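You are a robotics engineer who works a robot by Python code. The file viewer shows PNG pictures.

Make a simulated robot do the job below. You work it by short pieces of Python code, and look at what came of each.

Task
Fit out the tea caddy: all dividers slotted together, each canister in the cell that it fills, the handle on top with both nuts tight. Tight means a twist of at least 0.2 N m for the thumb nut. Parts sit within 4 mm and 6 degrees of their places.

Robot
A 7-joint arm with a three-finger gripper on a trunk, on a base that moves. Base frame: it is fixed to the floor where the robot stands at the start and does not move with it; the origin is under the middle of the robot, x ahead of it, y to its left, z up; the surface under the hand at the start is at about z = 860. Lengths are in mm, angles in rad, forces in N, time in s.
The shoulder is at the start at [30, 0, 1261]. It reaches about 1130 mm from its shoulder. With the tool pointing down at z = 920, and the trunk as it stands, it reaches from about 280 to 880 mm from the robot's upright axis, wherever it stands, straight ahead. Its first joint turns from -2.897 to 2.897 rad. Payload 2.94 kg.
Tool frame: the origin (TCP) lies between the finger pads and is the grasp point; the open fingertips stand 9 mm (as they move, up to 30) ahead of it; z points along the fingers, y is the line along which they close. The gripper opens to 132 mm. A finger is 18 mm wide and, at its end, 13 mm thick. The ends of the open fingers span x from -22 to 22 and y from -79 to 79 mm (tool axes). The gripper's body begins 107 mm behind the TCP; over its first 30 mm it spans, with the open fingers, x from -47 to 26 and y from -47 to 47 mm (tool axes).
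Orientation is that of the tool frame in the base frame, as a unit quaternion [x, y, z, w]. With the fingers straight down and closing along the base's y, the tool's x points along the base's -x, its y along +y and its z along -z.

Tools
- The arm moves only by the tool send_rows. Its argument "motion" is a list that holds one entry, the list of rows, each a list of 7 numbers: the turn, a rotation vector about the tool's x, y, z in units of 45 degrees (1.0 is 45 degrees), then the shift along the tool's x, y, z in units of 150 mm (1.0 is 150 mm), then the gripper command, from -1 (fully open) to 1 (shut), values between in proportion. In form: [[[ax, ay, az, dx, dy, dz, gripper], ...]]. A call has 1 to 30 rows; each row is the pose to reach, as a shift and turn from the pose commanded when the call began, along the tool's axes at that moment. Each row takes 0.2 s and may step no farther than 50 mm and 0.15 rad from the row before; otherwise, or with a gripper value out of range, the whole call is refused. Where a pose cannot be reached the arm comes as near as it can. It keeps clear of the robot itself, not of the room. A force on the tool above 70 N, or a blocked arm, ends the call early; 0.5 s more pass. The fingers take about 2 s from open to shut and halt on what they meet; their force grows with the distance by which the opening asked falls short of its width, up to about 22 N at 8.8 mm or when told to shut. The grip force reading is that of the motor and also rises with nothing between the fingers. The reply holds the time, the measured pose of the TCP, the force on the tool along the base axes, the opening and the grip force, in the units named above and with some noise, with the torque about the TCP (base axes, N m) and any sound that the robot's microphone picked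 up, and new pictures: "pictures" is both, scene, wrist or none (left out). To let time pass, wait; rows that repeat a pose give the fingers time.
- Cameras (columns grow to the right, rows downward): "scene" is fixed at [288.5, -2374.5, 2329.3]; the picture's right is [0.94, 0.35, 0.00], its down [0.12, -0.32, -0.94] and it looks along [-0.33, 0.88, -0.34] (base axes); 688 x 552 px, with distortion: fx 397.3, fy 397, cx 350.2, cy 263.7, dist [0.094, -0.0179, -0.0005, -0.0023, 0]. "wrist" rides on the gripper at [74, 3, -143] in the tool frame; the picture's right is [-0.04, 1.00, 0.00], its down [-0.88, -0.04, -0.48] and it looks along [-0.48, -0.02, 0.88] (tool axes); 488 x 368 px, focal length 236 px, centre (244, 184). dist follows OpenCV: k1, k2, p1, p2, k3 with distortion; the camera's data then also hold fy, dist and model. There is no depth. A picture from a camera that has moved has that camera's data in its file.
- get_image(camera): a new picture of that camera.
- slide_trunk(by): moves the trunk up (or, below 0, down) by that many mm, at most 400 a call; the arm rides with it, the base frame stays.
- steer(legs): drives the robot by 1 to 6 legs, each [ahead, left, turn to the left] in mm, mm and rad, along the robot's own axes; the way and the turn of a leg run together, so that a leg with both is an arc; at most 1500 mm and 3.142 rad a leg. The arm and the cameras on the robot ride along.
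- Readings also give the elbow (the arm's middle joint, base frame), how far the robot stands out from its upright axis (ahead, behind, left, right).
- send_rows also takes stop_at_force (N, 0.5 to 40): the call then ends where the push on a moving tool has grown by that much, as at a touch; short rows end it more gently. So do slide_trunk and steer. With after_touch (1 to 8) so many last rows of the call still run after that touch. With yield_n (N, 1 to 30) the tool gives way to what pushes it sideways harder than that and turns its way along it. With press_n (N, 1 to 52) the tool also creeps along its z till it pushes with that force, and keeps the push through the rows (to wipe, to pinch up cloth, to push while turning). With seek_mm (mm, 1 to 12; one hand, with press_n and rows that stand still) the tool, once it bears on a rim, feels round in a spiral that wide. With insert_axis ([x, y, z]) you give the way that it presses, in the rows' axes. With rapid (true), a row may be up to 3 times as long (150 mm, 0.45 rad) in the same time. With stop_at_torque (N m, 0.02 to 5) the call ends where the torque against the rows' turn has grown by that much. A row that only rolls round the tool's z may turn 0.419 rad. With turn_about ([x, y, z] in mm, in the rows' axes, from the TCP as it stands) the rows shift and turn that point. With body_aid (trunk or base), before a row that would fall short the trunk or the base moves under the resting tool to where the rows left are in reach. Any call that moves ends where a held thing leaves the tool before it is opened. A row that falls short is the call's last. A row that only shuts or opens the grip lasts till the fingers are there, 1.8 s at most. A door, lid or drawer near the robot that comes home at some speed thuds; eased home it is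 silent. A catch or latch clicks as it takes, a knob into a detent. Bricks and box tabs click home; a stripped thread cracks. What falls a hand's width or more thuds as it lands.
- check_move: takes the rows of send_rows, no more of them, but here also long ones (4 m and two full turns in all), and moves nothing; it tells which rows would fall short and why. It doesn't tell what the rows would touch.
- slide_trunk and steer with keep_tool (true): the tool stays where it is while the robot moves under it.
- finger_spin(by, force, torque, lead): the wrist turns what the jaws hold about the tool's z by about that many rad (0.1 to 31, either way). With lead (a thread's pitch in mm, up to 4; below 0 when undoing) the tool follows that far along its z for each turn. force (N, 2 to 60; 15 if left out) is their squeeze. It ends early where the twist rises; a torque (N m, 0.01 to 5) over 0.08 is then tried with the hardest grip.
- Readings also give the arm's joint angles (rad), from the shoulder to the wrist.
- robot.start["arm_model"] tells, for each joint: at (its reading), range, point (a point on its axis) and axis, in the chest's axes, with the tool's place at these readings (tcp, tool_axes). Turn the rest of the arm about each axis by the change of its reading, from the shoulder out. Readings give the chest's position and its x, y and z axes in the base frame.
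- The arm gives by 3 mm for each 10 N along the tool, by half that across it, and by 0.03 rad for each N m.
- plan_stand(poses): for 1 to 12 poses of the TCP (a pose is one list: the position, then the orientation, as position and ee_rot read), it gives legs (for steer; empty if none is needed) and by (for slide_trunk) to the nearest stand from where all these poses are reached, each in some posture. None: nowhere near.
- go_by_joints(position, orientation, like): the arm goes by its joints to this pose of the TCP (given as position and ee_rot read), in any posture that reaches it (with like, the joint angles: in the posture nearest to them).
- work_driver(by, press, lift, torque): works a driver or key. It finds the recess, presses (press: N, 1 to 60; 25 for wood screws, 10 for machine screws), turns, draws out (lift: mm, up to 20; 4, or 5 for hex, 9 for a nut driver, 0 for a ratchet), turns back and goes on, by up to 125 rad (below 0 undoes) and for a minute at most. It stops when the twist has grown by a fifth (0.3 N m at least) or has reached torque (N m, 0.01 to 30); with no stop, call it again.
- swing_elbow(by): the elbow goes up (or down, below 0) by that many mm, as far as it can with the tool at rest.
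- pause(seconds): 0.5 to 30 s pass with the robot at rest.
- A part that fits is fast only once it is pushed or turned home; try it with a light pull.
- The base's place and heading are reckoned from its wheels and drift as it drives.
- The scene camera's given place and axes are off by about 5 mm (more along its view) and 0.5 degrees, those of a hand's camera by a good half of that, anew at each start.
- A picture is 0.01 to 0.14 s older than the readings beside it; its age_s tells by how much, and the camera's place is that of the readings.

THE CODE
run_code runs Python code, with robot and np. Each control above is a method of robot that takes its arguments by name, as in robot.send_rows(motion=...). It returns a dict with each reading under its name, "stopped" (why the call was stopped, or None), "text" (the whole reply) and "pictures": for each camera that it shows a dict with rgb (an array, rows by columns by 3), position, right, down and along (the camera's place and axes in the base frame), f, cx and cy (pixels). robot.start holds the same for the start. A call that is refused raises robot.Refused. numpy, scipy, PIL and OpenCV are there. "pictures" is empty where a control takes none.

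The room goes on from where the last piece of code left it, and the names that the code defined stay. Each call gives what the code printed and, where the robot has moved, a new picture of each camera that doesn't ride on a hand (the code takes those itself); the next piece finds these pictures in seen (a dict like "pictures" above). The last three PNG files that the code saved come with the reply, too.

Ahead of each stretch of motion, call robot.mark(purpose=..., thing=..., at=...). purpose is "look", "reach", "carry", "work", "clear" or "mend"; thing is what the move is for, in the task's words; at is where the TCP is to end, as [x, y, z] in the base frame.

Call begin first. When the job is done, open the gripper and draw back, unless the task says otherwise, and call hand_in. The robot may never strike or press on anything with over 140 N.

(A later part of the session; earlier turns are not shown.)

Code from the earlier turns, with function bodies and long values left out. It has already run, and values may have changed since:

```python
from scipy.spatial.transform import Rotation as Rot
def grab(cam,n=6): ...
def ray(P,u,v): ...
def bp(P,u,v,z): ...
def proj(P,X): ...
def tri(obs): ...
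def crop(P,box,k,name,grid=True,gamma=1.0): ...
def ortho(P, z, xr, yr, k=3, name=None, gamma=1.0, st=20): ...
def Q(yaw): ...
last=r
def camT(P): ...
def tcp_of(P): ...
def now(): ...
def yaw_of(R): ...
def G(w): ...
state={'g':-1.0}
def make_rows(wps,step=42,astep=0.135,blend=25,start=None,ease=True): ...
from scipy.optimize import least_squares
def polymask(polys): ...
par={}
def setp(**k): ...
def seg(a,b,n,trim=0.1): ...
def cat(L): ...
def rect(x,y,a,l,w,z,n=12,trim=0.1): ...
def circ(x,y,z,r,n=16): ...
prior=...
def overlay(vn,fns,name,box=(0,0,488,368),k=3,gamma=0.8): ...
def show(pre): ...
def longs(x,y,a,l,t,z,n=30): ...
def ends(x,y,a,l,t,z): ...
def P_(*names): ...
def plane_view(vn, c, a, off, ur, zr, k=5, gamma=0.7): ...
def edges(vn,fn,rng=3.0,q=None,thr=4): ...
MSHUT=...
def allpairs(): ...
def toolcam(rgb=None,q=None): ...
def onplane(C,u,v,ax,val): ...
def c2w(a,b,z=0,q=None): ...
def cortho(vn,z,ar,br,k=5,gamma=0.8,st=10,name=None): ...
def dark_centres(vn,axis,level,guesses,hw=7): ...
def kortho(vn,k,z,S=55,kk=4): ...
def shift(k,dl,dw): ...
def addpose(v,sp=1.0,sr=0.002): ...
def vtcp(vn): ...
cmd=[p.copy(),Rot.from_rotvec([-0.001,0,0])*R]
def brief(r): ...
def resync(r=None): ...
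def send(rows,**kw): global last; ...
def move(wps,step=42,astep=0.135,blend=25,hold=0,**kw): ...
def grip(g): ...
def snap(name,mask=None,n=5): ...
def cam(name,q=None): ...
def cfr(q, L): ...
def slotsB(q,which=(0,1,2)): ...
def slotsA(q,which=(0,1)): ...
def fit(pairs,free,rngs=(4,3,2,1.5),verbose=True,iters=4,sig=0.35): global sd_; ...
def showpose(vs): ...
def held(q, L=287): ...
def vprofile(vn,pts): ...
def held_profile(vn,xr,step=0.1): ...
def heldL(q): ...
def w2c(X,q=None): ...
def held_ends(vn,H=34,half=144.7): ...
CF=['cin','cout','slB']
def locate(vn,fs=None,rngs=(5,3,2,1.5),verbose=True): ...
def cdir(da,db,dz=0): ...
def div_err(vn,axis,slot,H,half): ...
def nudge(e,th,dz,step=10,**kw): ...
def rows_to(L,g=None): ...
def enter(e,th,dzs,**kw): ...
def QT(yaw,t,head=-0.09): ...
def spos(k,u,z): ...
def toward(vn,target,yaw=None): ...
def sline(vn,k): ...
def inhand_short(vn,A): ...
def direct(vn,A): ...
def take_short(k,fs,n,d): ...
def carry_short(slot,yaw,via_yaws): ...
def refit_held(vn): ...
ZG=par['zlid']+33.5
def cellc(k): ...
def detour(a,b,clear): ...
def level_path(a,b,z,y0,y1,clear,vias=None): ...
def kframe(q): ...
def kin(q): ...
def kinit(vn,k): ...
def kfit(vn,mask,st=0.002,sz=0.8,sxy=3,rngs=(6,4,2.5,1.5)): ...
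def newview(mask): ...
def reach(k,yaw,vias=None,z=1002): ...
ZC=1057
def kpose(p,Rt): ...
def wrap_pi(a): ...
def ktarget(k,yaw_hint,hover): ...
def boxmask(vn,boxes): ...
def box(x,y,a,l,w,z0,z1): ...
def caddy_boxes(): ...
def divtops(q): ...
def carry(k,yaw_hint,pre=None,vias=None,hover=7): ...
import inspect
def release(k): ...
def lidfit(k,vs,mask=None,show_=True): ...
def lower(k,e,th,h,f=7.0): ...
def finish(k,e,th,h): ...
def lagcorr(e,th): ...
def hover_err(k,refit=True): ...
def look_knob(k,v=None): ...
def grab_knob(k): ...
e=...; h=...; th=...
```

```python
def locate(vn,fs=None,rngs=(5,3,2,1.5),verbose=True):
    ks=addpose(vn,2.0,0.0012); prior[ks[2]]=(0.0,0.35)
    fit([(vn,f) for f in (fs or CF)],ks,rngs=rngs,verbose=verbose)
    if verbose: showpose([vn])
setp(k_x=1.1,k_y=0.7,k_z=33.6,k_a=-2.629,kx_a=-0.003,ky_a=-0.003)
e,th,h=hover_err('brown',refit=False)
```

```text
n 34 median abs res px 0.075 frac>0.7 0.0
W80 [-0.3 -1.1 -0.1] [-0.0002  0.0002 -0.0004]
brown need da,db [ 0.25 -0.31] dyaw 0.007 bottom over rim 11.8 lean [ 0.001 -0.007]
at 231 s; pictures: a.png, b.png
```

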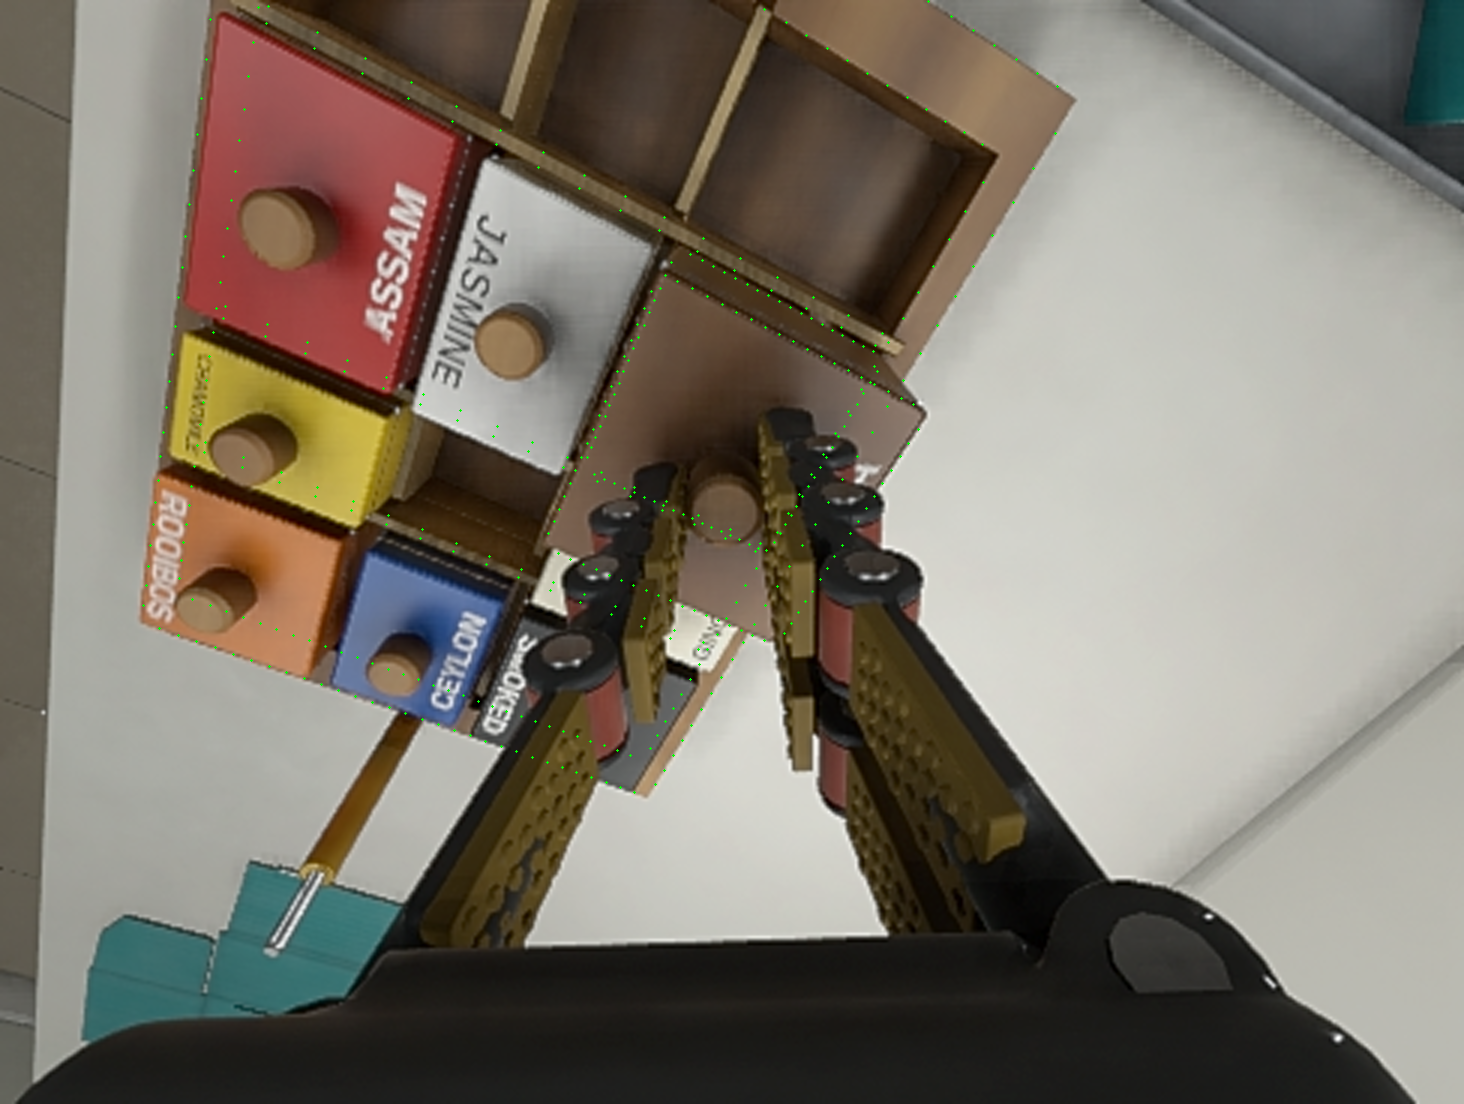

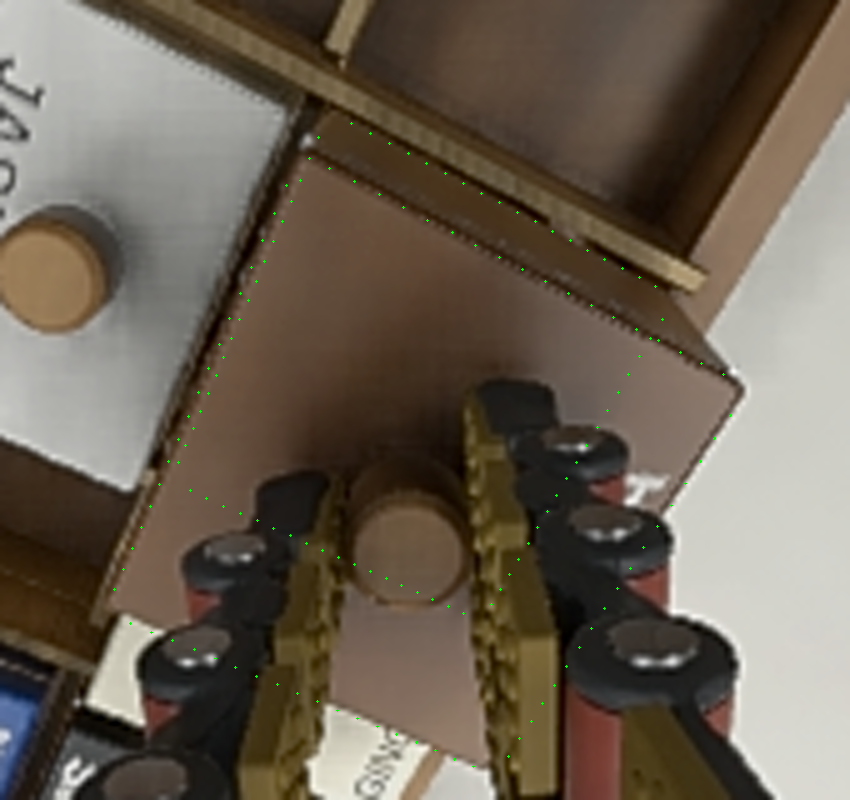

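```python
ok=finish('brown',np.array([0.2,-0.8]),th,h)
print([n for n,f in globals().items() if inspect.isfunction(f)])
print(robot.start['arm_model'])
for k in ['joint angles','elbow','trunk travel left (down, up)','chest position','chest axes','robot x, y, heading']: print(k,last[k])
```

```text
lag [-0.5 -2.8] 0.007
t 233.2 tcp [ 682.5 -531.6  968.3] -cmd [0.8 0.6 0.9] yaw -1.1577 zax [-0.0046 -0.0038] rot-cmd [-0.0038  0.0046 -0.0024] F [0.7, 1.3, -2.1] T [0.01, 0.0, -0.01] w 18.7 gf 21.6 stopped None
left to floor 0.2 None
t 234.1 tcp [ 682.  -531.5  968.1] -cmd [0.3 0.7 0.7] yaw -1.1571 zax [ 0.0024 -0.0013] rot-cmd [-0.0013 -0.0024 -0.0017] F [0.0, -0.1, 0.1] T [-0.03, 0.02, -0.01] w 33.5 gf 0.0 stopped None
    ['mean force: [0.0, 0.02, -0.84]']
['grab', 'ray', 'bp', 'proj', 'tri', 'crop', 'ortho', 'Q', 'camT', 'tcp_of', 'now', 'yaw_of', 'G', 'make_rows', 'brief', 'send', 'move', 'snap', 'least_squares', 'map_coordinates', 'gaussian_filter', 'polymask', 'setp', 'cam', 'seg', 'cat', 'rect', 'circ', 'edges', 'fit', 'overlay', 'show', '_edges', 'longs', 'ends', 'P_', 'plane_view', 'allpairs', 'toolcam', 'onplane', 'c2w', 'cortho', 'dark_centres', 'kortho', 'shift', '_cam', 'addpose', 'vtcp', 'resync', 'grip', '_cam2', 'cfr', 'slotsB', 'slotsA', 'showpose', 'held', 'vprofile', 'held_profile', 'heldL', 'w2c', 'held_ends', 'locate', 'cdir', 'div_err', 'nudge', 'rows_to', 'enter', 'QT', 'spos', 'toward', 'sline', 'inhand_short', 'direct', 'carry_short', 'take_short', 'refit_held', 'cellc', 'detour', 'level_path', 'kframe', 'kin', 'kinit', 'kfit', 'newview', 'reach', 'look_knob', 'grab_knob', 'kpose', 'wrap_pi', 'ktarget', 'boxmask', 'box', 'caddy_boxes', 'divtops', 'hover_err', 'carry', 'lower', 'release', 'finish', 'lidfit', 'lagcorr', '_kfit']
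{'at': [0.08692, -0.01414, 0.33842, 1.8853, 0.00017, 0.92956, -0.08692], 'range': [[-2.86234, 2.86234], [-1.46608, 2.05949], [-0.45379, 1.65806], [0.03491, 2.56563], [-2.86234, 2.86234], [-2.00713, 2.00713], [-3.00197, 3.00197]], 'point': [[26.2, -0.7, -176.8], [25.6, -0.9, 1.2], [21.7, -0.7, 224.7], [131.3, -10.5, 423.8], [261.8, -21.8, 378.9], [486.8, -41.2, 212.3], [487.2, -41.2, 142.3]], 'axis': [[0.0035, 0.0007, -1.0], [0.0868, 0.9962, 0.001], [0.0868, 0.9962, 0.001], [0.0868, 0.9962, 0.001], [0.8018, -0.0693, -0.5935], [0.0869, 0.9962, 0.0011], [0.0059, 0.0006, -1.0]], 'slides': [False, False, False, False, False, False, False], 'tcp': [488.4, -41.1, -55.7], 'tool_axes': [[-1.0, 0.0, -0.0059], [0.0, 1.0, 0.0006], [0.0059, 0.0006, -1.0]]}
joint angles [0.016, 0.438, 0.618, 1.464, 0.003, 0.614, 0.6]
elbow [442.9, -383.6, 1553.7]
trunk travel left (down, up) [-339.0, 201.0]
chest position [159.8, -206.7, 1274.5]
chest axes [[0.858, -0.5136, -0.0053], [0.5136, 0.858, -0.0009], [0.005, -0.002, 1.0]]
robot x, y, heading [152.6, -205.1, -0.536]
at 234 s; pictures: scene
```

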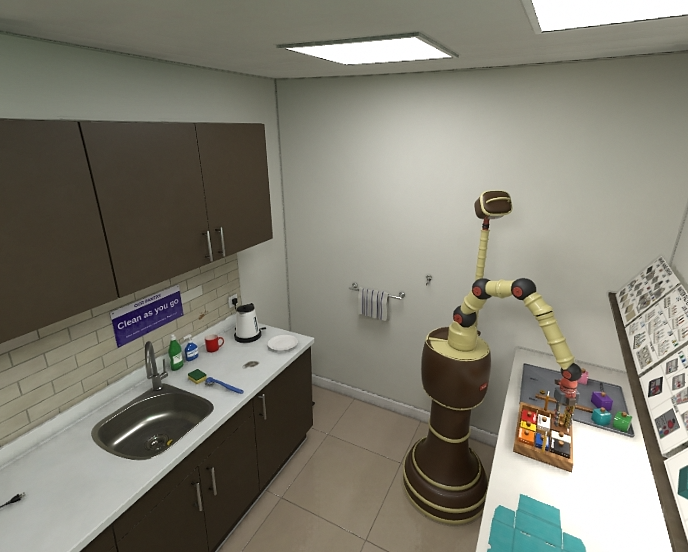

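```python
AM=robot.start['arm_model']
def fk(q,chest,axes):
    P=np.array(AM['point'],float); A=np.array(AM['axis'],float); A/=np.linalg.norm(A,axis=1)[:,None]
    pts=np.vstack([P,AM['tcp']]); T=np.array(AM['tool_axes'],float)
    for i in range(7):
        R=Rot.from_rotvec(A[i]*(q[i]-AM['at'][i])); pts[i+1:]=R.apply(pts[i+1:]-pts[i])+pts[i]; A[i+1:]=R.apply(A[i+1:]) if i<6 else A[i+1:]; T=R.apply(T)
    M=np.array(axes); return pts@M+chest, T@M
ch=np.array(last['chest position']); ax=last['chest axes']; q0=np.array(last['joint angles'])
pts,T=fk(q0,ch,ax); print(pts.round(0))
def ik(p,R,chest,q):
    def f(x):
        pts,T=fk(x,chest,ax); return np.r_[pts[-1]-p,300*(T-R.as_matrix().T).ravel(),2*(x-q)*np.array([0,1,1,1,1,1,0])]
    return least_squares(f,q).x
def shelf_gap(p,R,dz):
    c=ch+[0,0,dz]; q=ik(np.array(p,float),R,c,q0); pts,_=fk(q,c,ax)
    S=np.array([pts[4]+(pts[5]-pts[4])*t for t in np.linspace(-0.3,1,60)])
    xi=S[:,0]-0.1*(S[:,1]+120); d=np.hypot(np.maximum(910-xi,0),np.maximum(1330-S[:,2],0))
    return round(d.min()),q.round(2)
for k in['pink','purple','teal','green']:
    for z in(959,975,990):
        print(k,z,[shelf_gap([par[k+'_x'],par[k+'_y'],z],Q(0),dz)[0] for dz in(0,-120,-200,-280)])
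print('n2',[shelf_gap([937,-112,905],Q(0),dz) for dz in(0,-120,-200)])
print('first long divider',[(z,shelf_gap([977,-114,z],Q(0),0)[0]) for z in(915,950,970,990,1010)])
print('caddy',[shelf_gap([560,-450,1057],Q(0),dz)[1] for dz in(0,-120,-200,-280)])
print('post',[shelf_gap([598,-709,1065],Q(0),dz)[1] for dz in(0,-120,-200,-280)])
```

```text
[[ 181. -220. 1098.]
 [ 181. -221. 1276.]
 [ 262. -271. 1478.]
 [ 445. -384. 1551.]
 [ 539. -443. 1468.]
 [ 678. -528. 1239.]
 [ 678. -529. 1169.]
 [ 679. -529.  971.]]
pink 959 [125, 127, 127, 127]
pink 975 [114, 114, 114, 114]
pink 990 [103, 103, 103, 103]
purple 959 [73, 84, 91, 97]
purple 975 [62, 71, 77, 83]
purple 990 [51, 59, 64, 69]
teal 959 [78, 88, 94, 99]
teal 975 [68, 76, 81, 85]
teal 990 [57, 64, 68, 71]
green 959 [46, 64, 79, 95]
green 975 [35, 52, 66, 82]
green 990 [23, 41, 54, 70]
n2 [(104, array([-0.68,  1.01,  0.34,  0.9 , -0.  ,  0.89,  0.14])), (119, array([-0.68,  0.85,  0.32,  0.95, -0.  ,  1.02,  0.14])), (131, array([-0.68,  0.77,  0.28,  0.95, -0.  ,  1.14,  0.14]))]
first long divider [(915, 88), (950, 62), (970, 47), (990, 32), (1010, 16)]
caddy [array([ 0.01,  0.03,  0.64,  1.88,  0.  ,  0.58, -0.54]), array([ 0.01, -0.1 ,  0.52,  1.88,  0.  ,  0.85, -0.54]), array([ 0.01, -0.16,  0.44,  1.83,  0.  ,  1.04, -0.54]), array([ 0.01, -0.19,  0.37,  1.74,  0.  ,  1.22, -0.54])]
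post [array([ 0.33,  0.45,  0.49,  1.34,  0.  ,  0.85, -0.87]), array([ 0.33,  0.35,  0.41,  1.32,  0.  ,  1.06, -0.87]), array([ 0.33,  0.32,  0.34,  1.27,  0.  ,  1.21, -0.87]), array([ 0.33,  0.32,  0.26,  1.18,  0.  ,  1.38, -0.86])]
at 234 s; pictures: none, as the robot has not moved
```

```python
state['tb']=np.array([1.0,1.0,0])
v=reach('pink',-1.15)
```

```text
t 238.0 tcp [850.8  14.6 958.6] -cmd [ 1.6 -0.3 -0.5] yaw -1.1601 zax [ 0.0014 -0.0014] rot-cmd [-0.0014 -0.0015 -0.0101] F [-0.4, 0.3, 0.8] T [-0.03, 0.02, 0.0] w 33.5 gf 0.1 stopped None
expected 1.8 1.3 33.4 2.132
in tool: x 2.4 y -1.2 z 34.4 a 2.140 tilt 0.001 0.001 | n 34 res 0.09 out 0.03
at 238 s; pictures: scene, a.png
```

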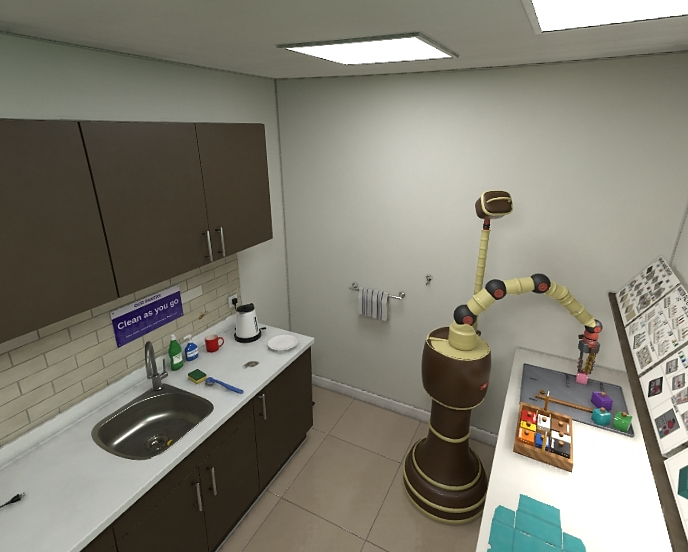

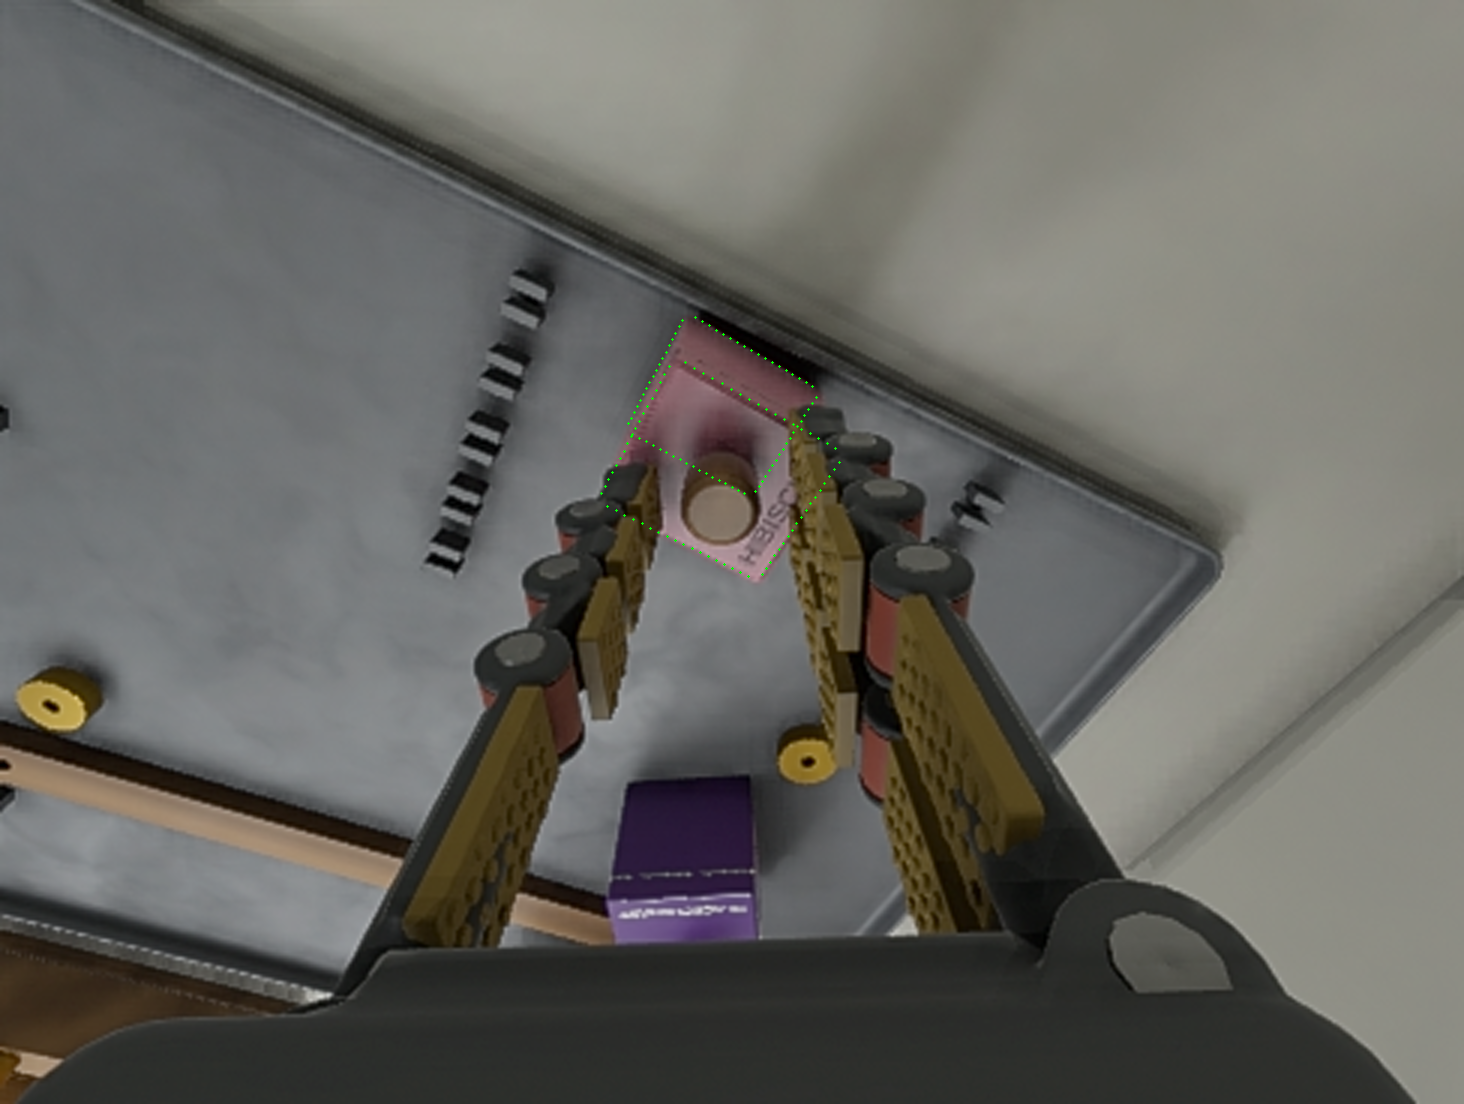

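```python
v=grab_knob('pink')
if 17<last['gripper_width']<22:
    p=cmd[0].copy(); y=state['yaw']
    state['cb']=np.array([-0.5,1.5,0])
    e,th,h=carry('pink',-1.11,pre=[(p+[0,0,28],y),([800,-130,ZC],y)])
```

```text
shift [2.4 0.  0. ]
t 239.7 tcp [849.8  17.7 958.4] -cmd [ 1.7  0.6 -0.7] yaw -1.1579 zax [ 0.0002 -0.0023] rot-cmd [-0.0023 -0.0002 -0.0079] F [0.1, -0.1, -0.4] T [0.03, -0.03, -0.02] w 19.0 gf 21.5 stopped None
    ['mean force: [-0.18, 0.11, 0.14]']
in tool: x -1.0 y 0.3 z 34.3 a 2.150 tilt 0.000 0.002 | n 42 res 0.12 out 0.17
t 244.4 tcp [ 604.4 -593.9 1018.6] -cmd [0.7 1.4 1.1] yaw -1.0954 zax [-0.0001  0.0007] rot-cmd [ 0.0007  0.0001 -0.0012] F [-0.4, 0.6, -0.8] T [-0.01, 0.01, 0.0] w 19.0 gf 21.3 stopped None
in tool: x -1.0 y 0.1 z 34.2 a 2.145 tilt 0.000 0.002 | n 42 res 0.10 out 0.05
n 46 median abs res px 0.072 frac>0.7 0.0
W83 [ 0.2 -0.7 -0.6] [-0.0001  0.0004 -0.0008]
pink need da,db [-1.16  0.75] dyaw -0.003 bottom over rim 11.7 lean [-0.002  0.003]
at 244 s; pictures: scene, c.png, a.png, b.png
```

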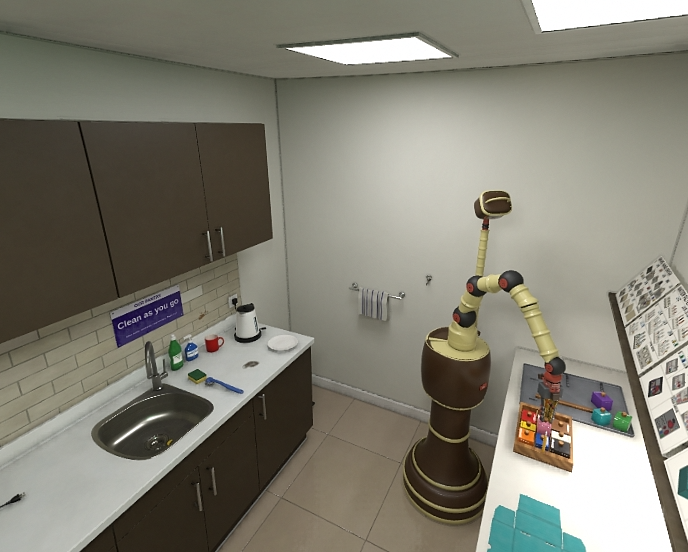

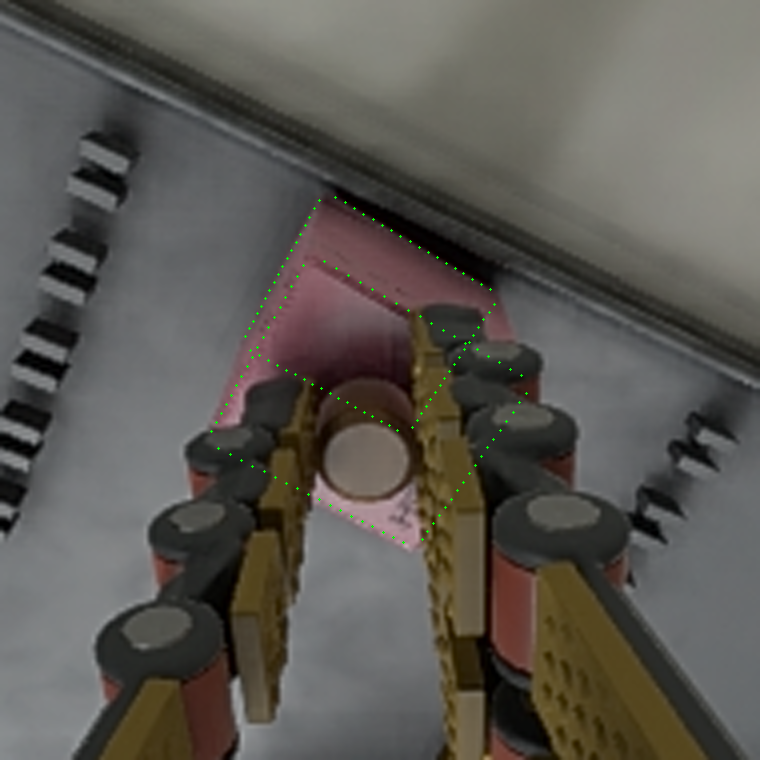

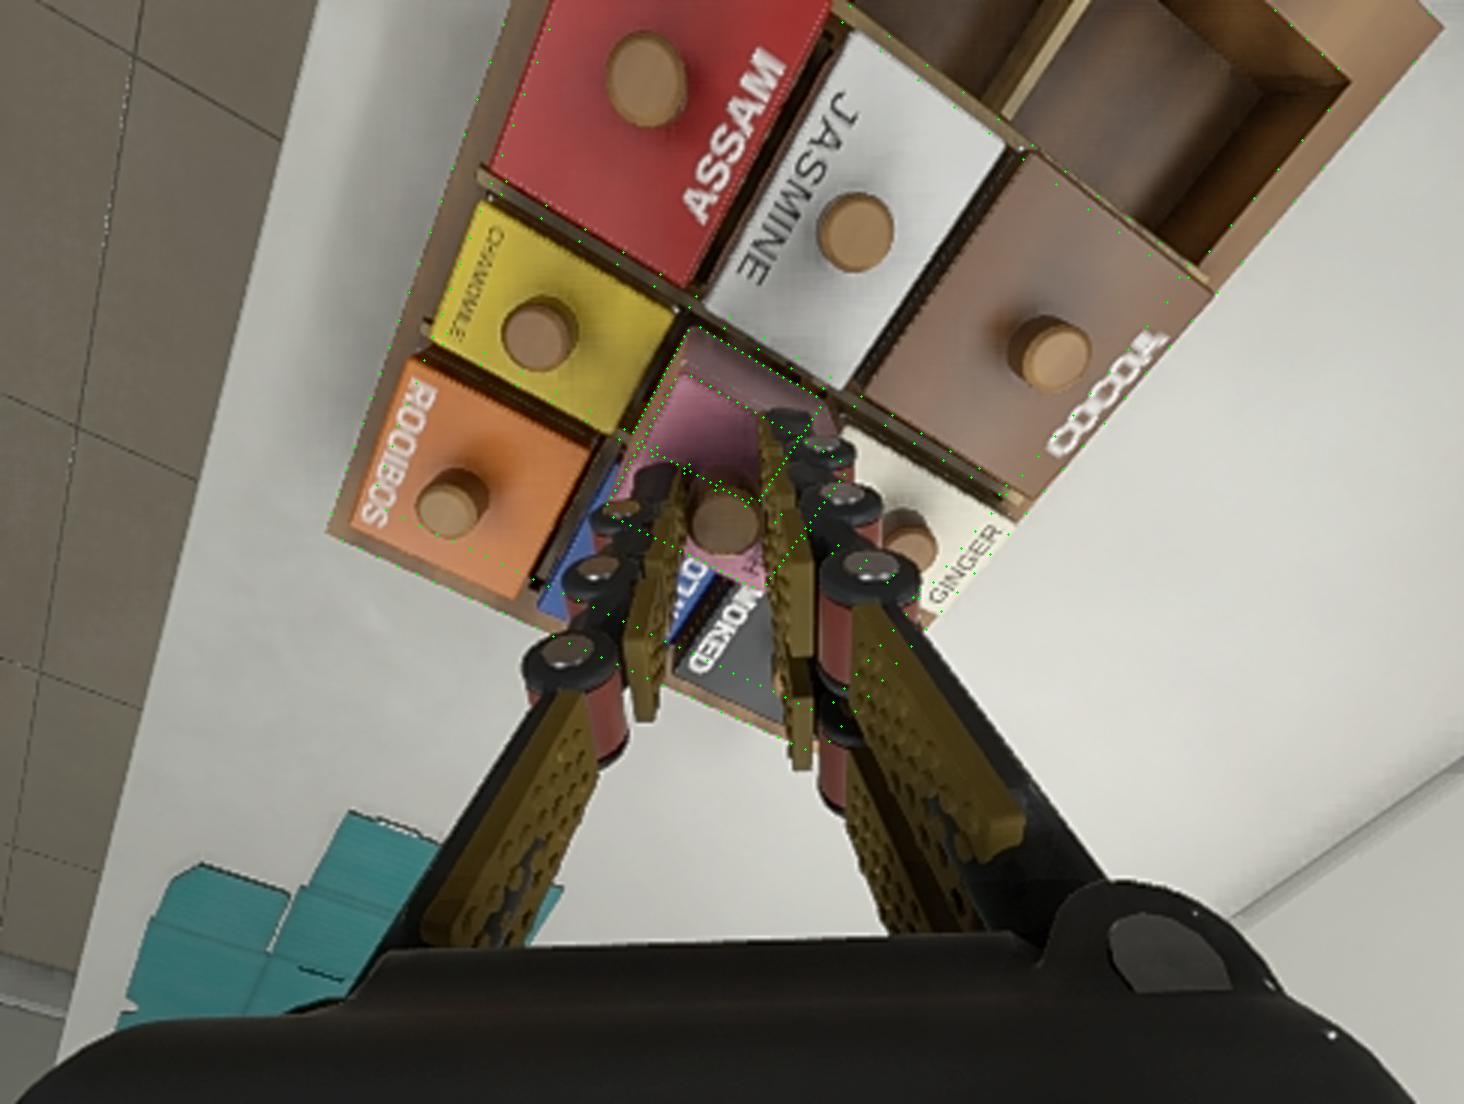

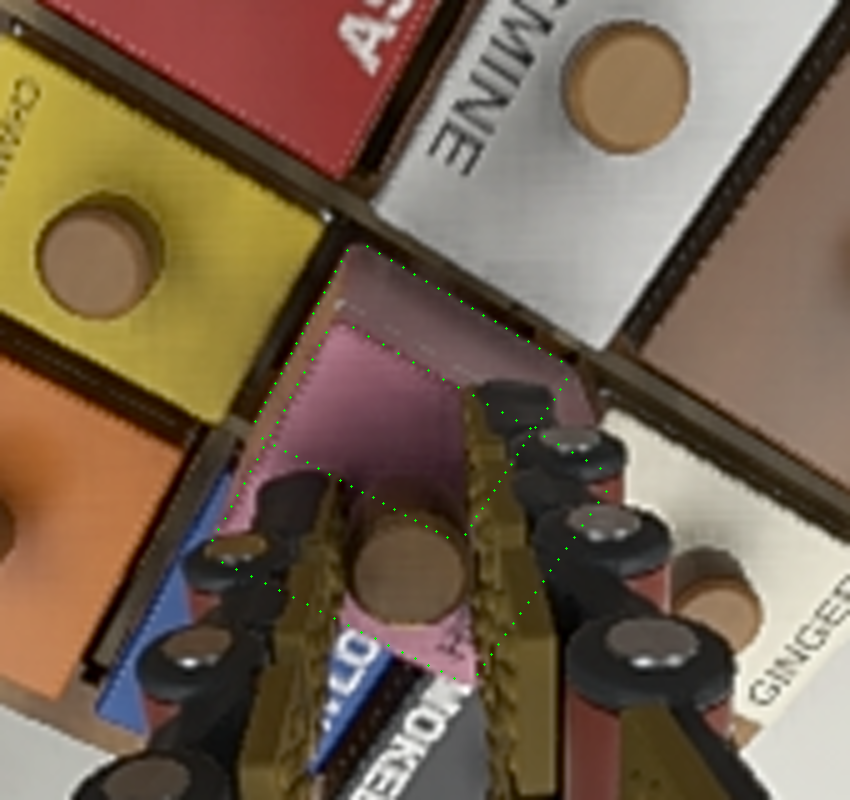

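```python
if finish('pink',e,th,h):
    k='purple'; robot.mark(purpose='reach',thing='purple canister',at=[912,-186,959]); y=state['yaw']; p=cmd[0].copy()
    move([([p[0],p[1],1002],y),([800,-300,995],y)],step=42,blend=18)
    r=robot.slide_trunk(by=-200,keep_tool=True); print(r['text']); last=r
    print(now()[0],cmd[0])
```

```text
lag [-0.7 -1.1] 0.002
t 247.1 tcp [ 602.7 -593.   969.3] -cmd [-0.4  1.   1.3] yaw -1.1017 zax [-0.     -0.0023] rot-cmd [-0.0023  0.     -0.004 ] F [-0.1, 0.2, 0.0] T [0.02, 0.0, -0.01] w 19.0 gf 22.3 stopped None
left to floor 1.4 None
t 247.8 tcp [ 602.5 -593.3  969.6] -cmd [-0.6  0.7  1.7] yaw -1.1007 zax [-0.0025 -0.0013] rot-cmd [-0.0013  0.0025 -0.0029] F [0.5, -0.7, 0.0] T [0.0, 0.03, -0.03] w 33.6 gf 0.1 stopped None
    ['mean force: [0.03, -0.03, -0.44]']
t 251.2 tcp [ 801.5 -300.3  995.3] -cmd [ 1.5 -0.3  0.3] yaw -1.1019 zax [-0.0025 -0.0006] rot-cmd [-0.0006  0.0025 -0.0041] F [0.9, 0.0, 0.3] T [0.02, 0.04, 0.01] w 33.6 gf 0.0 stopped None
clock: 256.3
position: [803.6, -298.4, 995.1]
ee_rot: [0.522, 0.853, 0.0, 0.0]
ft_force: [-0.3, 0.6, -0.2]
ft_torque: [0.01, 0.02, 0.0]
gripper_width: 33.6
grasp_force: 0.0
joint angles: [-0.414, 0.264, 0.483, 1.332, -0.002, 1.058, 0.976]
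elbow: [414.8, -249.4, 1433.0]
trunk travel left (down, up): [-139.0, 401.0]
robot x, y, heading: [152.6, -205.1, -0.536]
stands out: [666.0, 298.0, 317.0, 270.0]
chest position: [159.3, -204.5, 1080.1]
chest axes: [[0.858, -0.5136, -0.0047], [0.5136, 0.858, -0.0027], [0.0054, 0.0, 1.0]]
[ 800.36262117 -299.23885541  996.02396194] [ 800. -300.  995.]
at 256 s; pictures: scene
```

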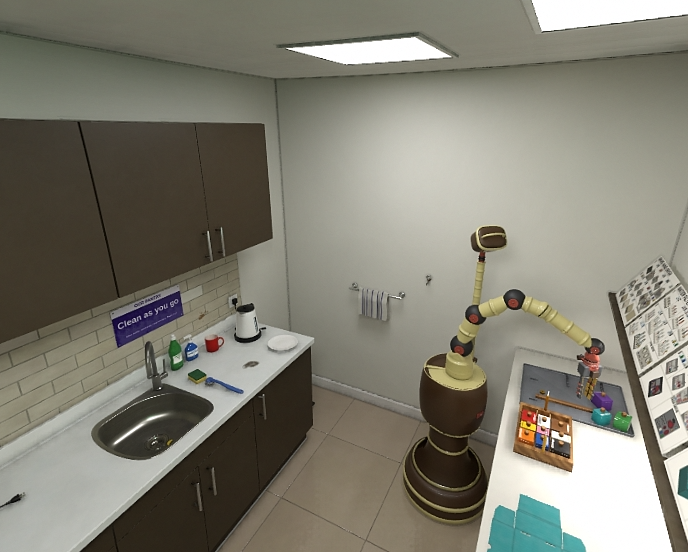

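```python
ch=np.array(last['chest position']); q0=np.array(last['joint angles'])
print([shelf_gap([912,-186,z],Q(0),0)[0] for z in(959,975,986)],[shelf_gap([973,-323,z],Q(0),0)[0] for z in(959,975,986)])
def reach_low(k,yaw,wps,z=986):
    T=np.array([par[k+'_x'],par[k+'_y'],ZG])-state['tb']
    robot.mark(purpose='reach',thing=k+' canister',at=T.round(0).tolist())
    r=move(wps+[([T[0],T[1],z],yaw),(T,yaw)],step=40,astep=0.14,blend=10)
    state['yaw']=yaw; return look_knob(k)
state['tb']=np.array([1.5,0.5,0])
v=reach_low('purple',-1.10,[])
```

```text
[91, 77, 68] [79, 66, 57]
t 258.2 tcp [ 913.7 -185.2  959.7] -cmd [3.3 1.6 0.6] yaw -1.1008 zax [-0.0045 -0.0027] rot-cmd [-0.0027  0.0045 -0.0008] F [0.4, 0.2, 0.6] T [0.0, 0.01, -0.01] w 33.6 gf 0.0 stopped None
expected 0.4 -2.2 33.9 -3.115
in tool: x 1.0 y -2.0 z 34.9 a -3.108 tilt -0.005 0.000 | n 41 res 0.17 out 0.05
at 258 s; pictures: scene, a.png
```

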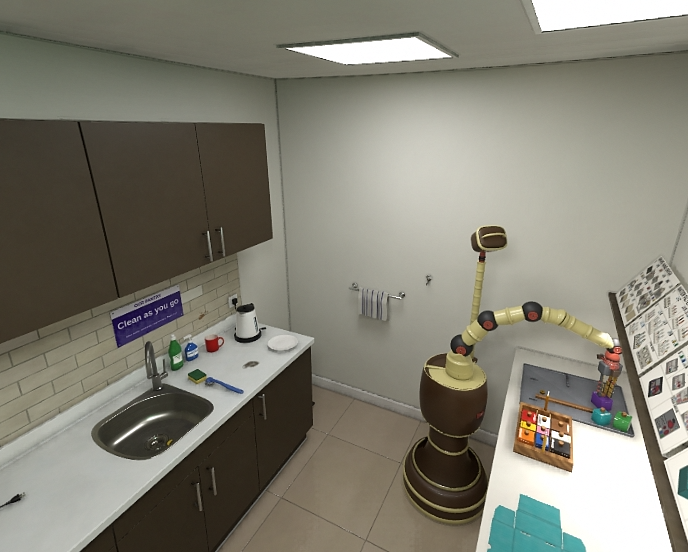

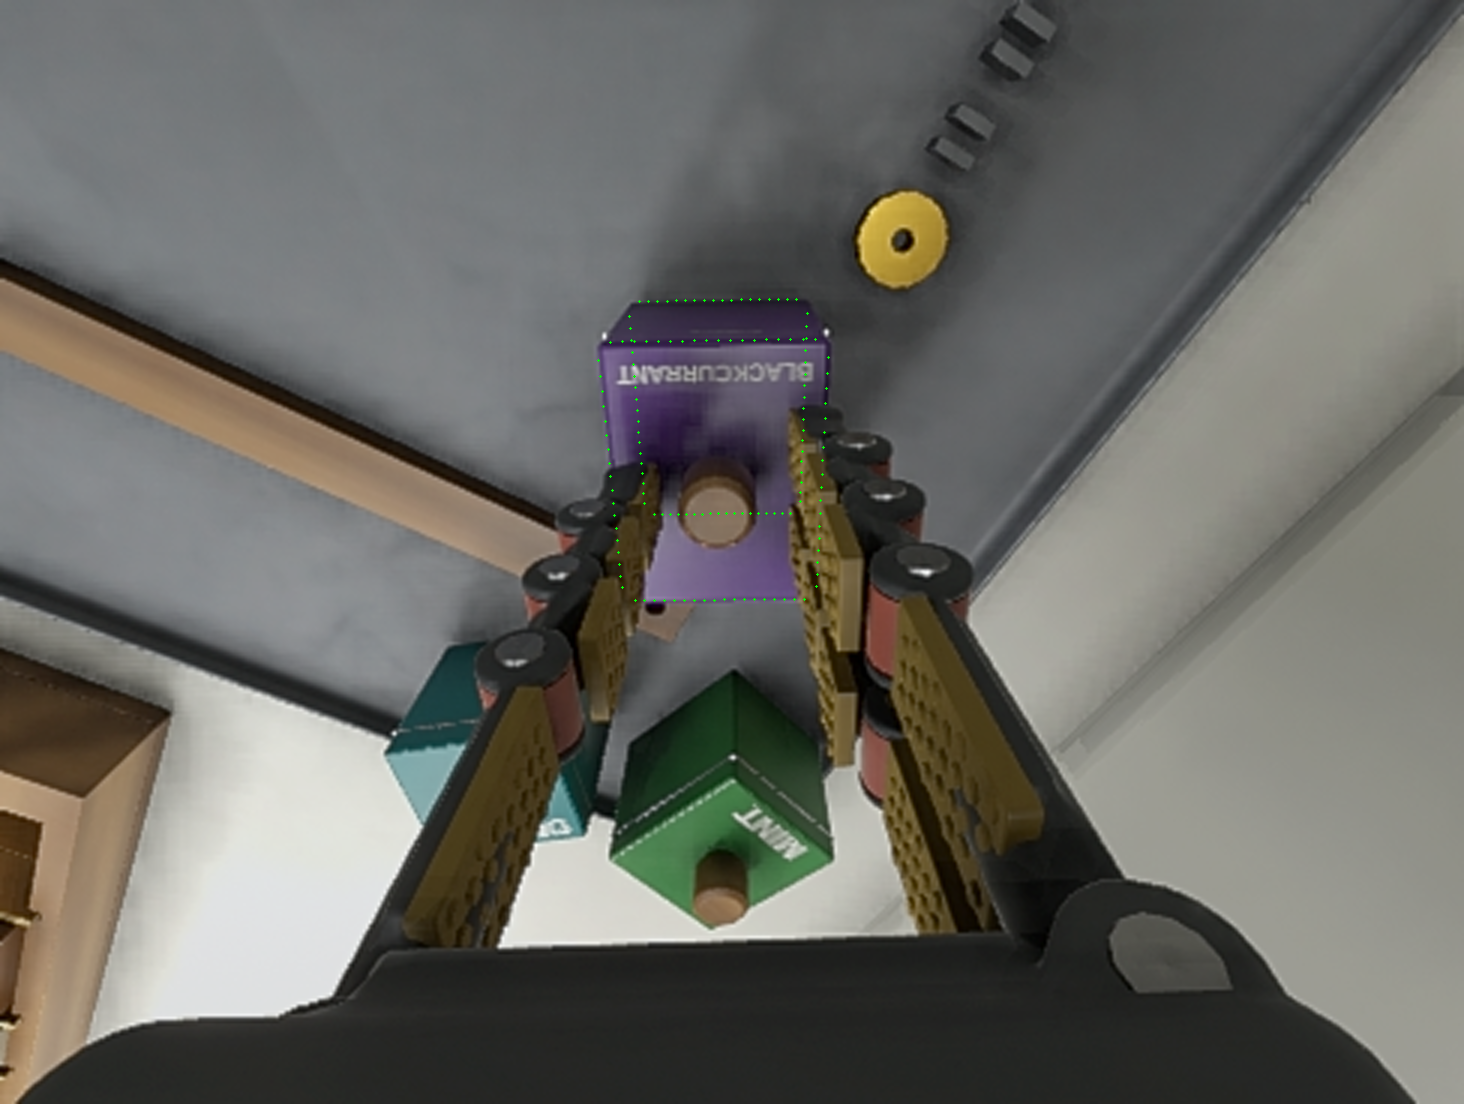

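```python
v=grab_knob('purple')
if 17<last['gripper_width']<22:
    p=cmd[0].copy(); y=state['yaw']
    state['cb']=np.array([0.5,1.0,0])
    e,th,h=carry('purple',-0.07,pre=[(p+[0,0,22],y),([825,-215,990],y+0.2),([765,-295,ZC],y+0.55)])
```

```text
t 259.1 tcp [ 914.1 -186.   959.8] -cmd [3.7 0.9 0.6] yaw -1.1008 zax [-0.0059 -0.0031] rot-cmd [-0.0031  0.0059 -0.0008] F [-0.3, 0.0, -0.2] T [0.01, 0.0, -0.01] w 19.3 gf 21.8 stopped None
    ['mean force: [-0.14, 0.02, -0.01]']
in tool: x 0.9 y 1.4 z 35.1 a -3.095 tilt -0.006 -0.000 | n 36 res 0.06 out 0.08
t 262.1 tcp [ 691.3 -456.  1018.7] -cmd [1.2 1.3 0.5] yaw -0.0590 zax [-0.0024 -0.0036] rot-cmd [-0.0036  0.0024 -0.0027] F [-0.3, 0.0, -0.2] T [0.01, -0.02, 0.01] w 19.3 gf 21.7 stopped None
in tool: x 0.9 y 1.1 z 34.9 a -3.096 tilt -0.006 0.000 | n 37 res 0.06 out 0.00
n 35 median abs res px 0.138 frac>0.7 0.06
W86 [ 0.6 -0.2  0. ] [-0.     -0.     -0.0002]
purple need da,db [-0.95  0.72] dyaw 0.002 bottom over rim 11.5 lean [-0.002  0.002]
at 262 s; pictures: scene, c.png, a.png, b.png
```

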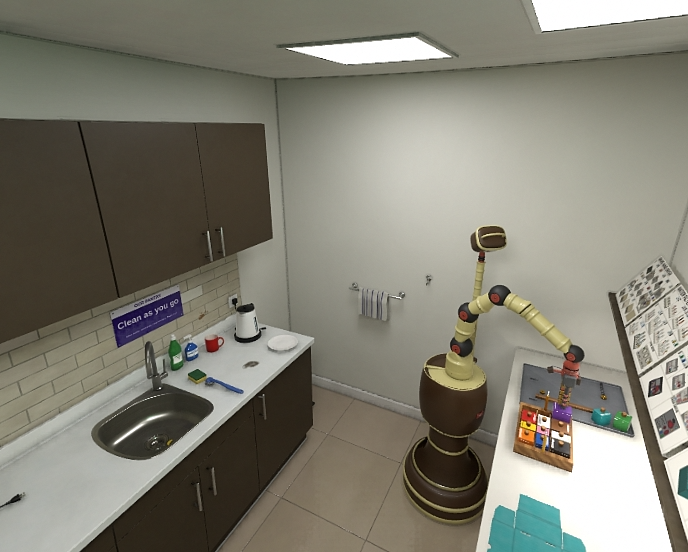

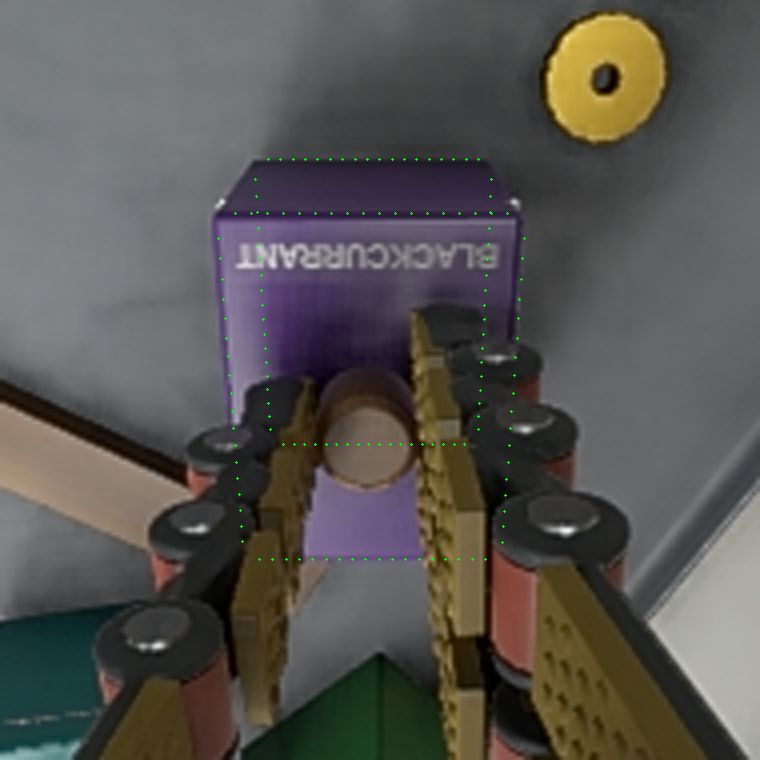

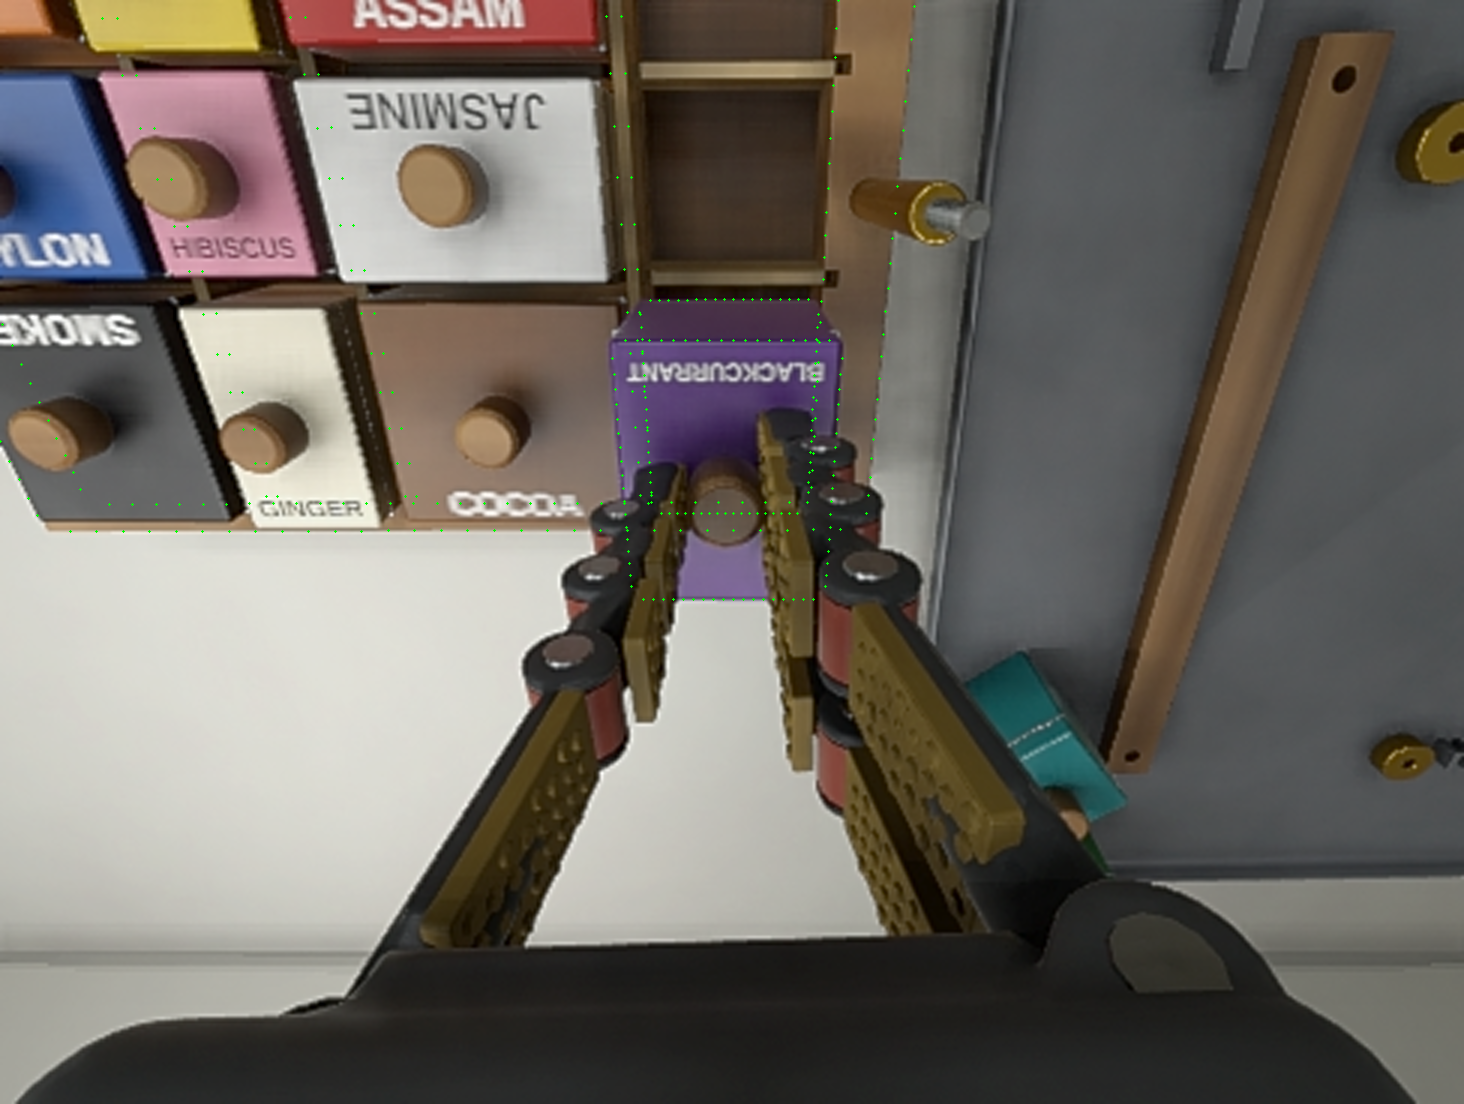

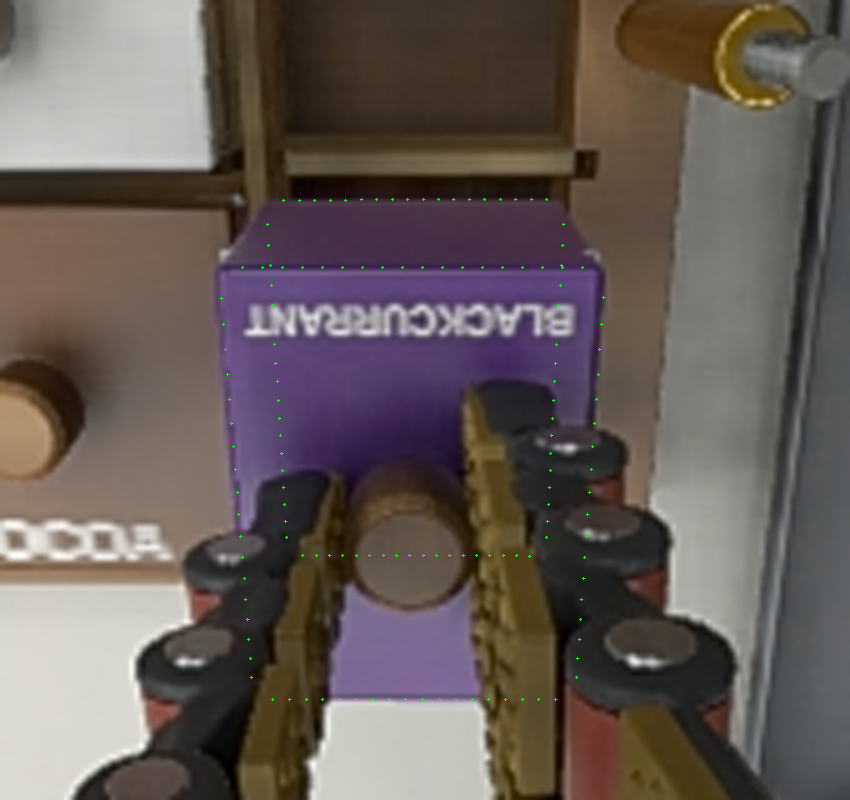

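```python
if finish('purple',e+[0,0.4],th,h):
    p=cmd[0].copy(); y=state['yaw']; state['tb']=np.array([2.0,0.5,0])
    v=reach_low('teal',0.58,[([p[0],p[1],1000],y),([800,-383,992],0.40)])
```

```text
lag [-1.4 -1.3] 0.003
t 264.8 tcp [ 691.9 -455.4  968.2] -cmd [ 1.7  0.2 -0.7] yaw -0.0602 zax [ 0.0004 -0.0022] rot-cmd [-0.0022 -0.0004 -0.0055] F [-0.2, -0.2, -1.3] T [0.03, 0.03, -0.01] w 19.3 gf 21.5 stopped None
left to floor 0.5 None
t 265.5 tcp [ 691.6 -454.5  967.7] -cmd [ 1.5  1.1 -1.2] yaw -0.0595 zax [ 0.0009 -0.0039] rot-cmd [-0.0039 -0.0009 -0.0049] F [-0.1, 0.8, 1.0] T [0.01, -0.02, 0.0] w 34.6 gf 0.1 stopped None
    ['mean force: [0.02, 0.24, -0.65]']
t 267.8 tcp [ 884.4 -326.   958.5] -cmd [ 0.4  1.3 -0.6] yaw 0.5758 zax [ 0.0003 -0.0042] rot-cmd [-0.0042 -0.0003 -0.0042] F [-0.5, 0.1, 0.4] T [-0.04, -0.01, 0.01] w 34.6 gf 0.1 stopped None
expected -0.7 -1.8 33.1 3.139
in tool: x -0.2 y -1.4 z 32.9 a 3.128 tilt -0.004 -0.002 | n 37 res 0.17 out 0.05
at 268 s; pictures: scene, a.png
```

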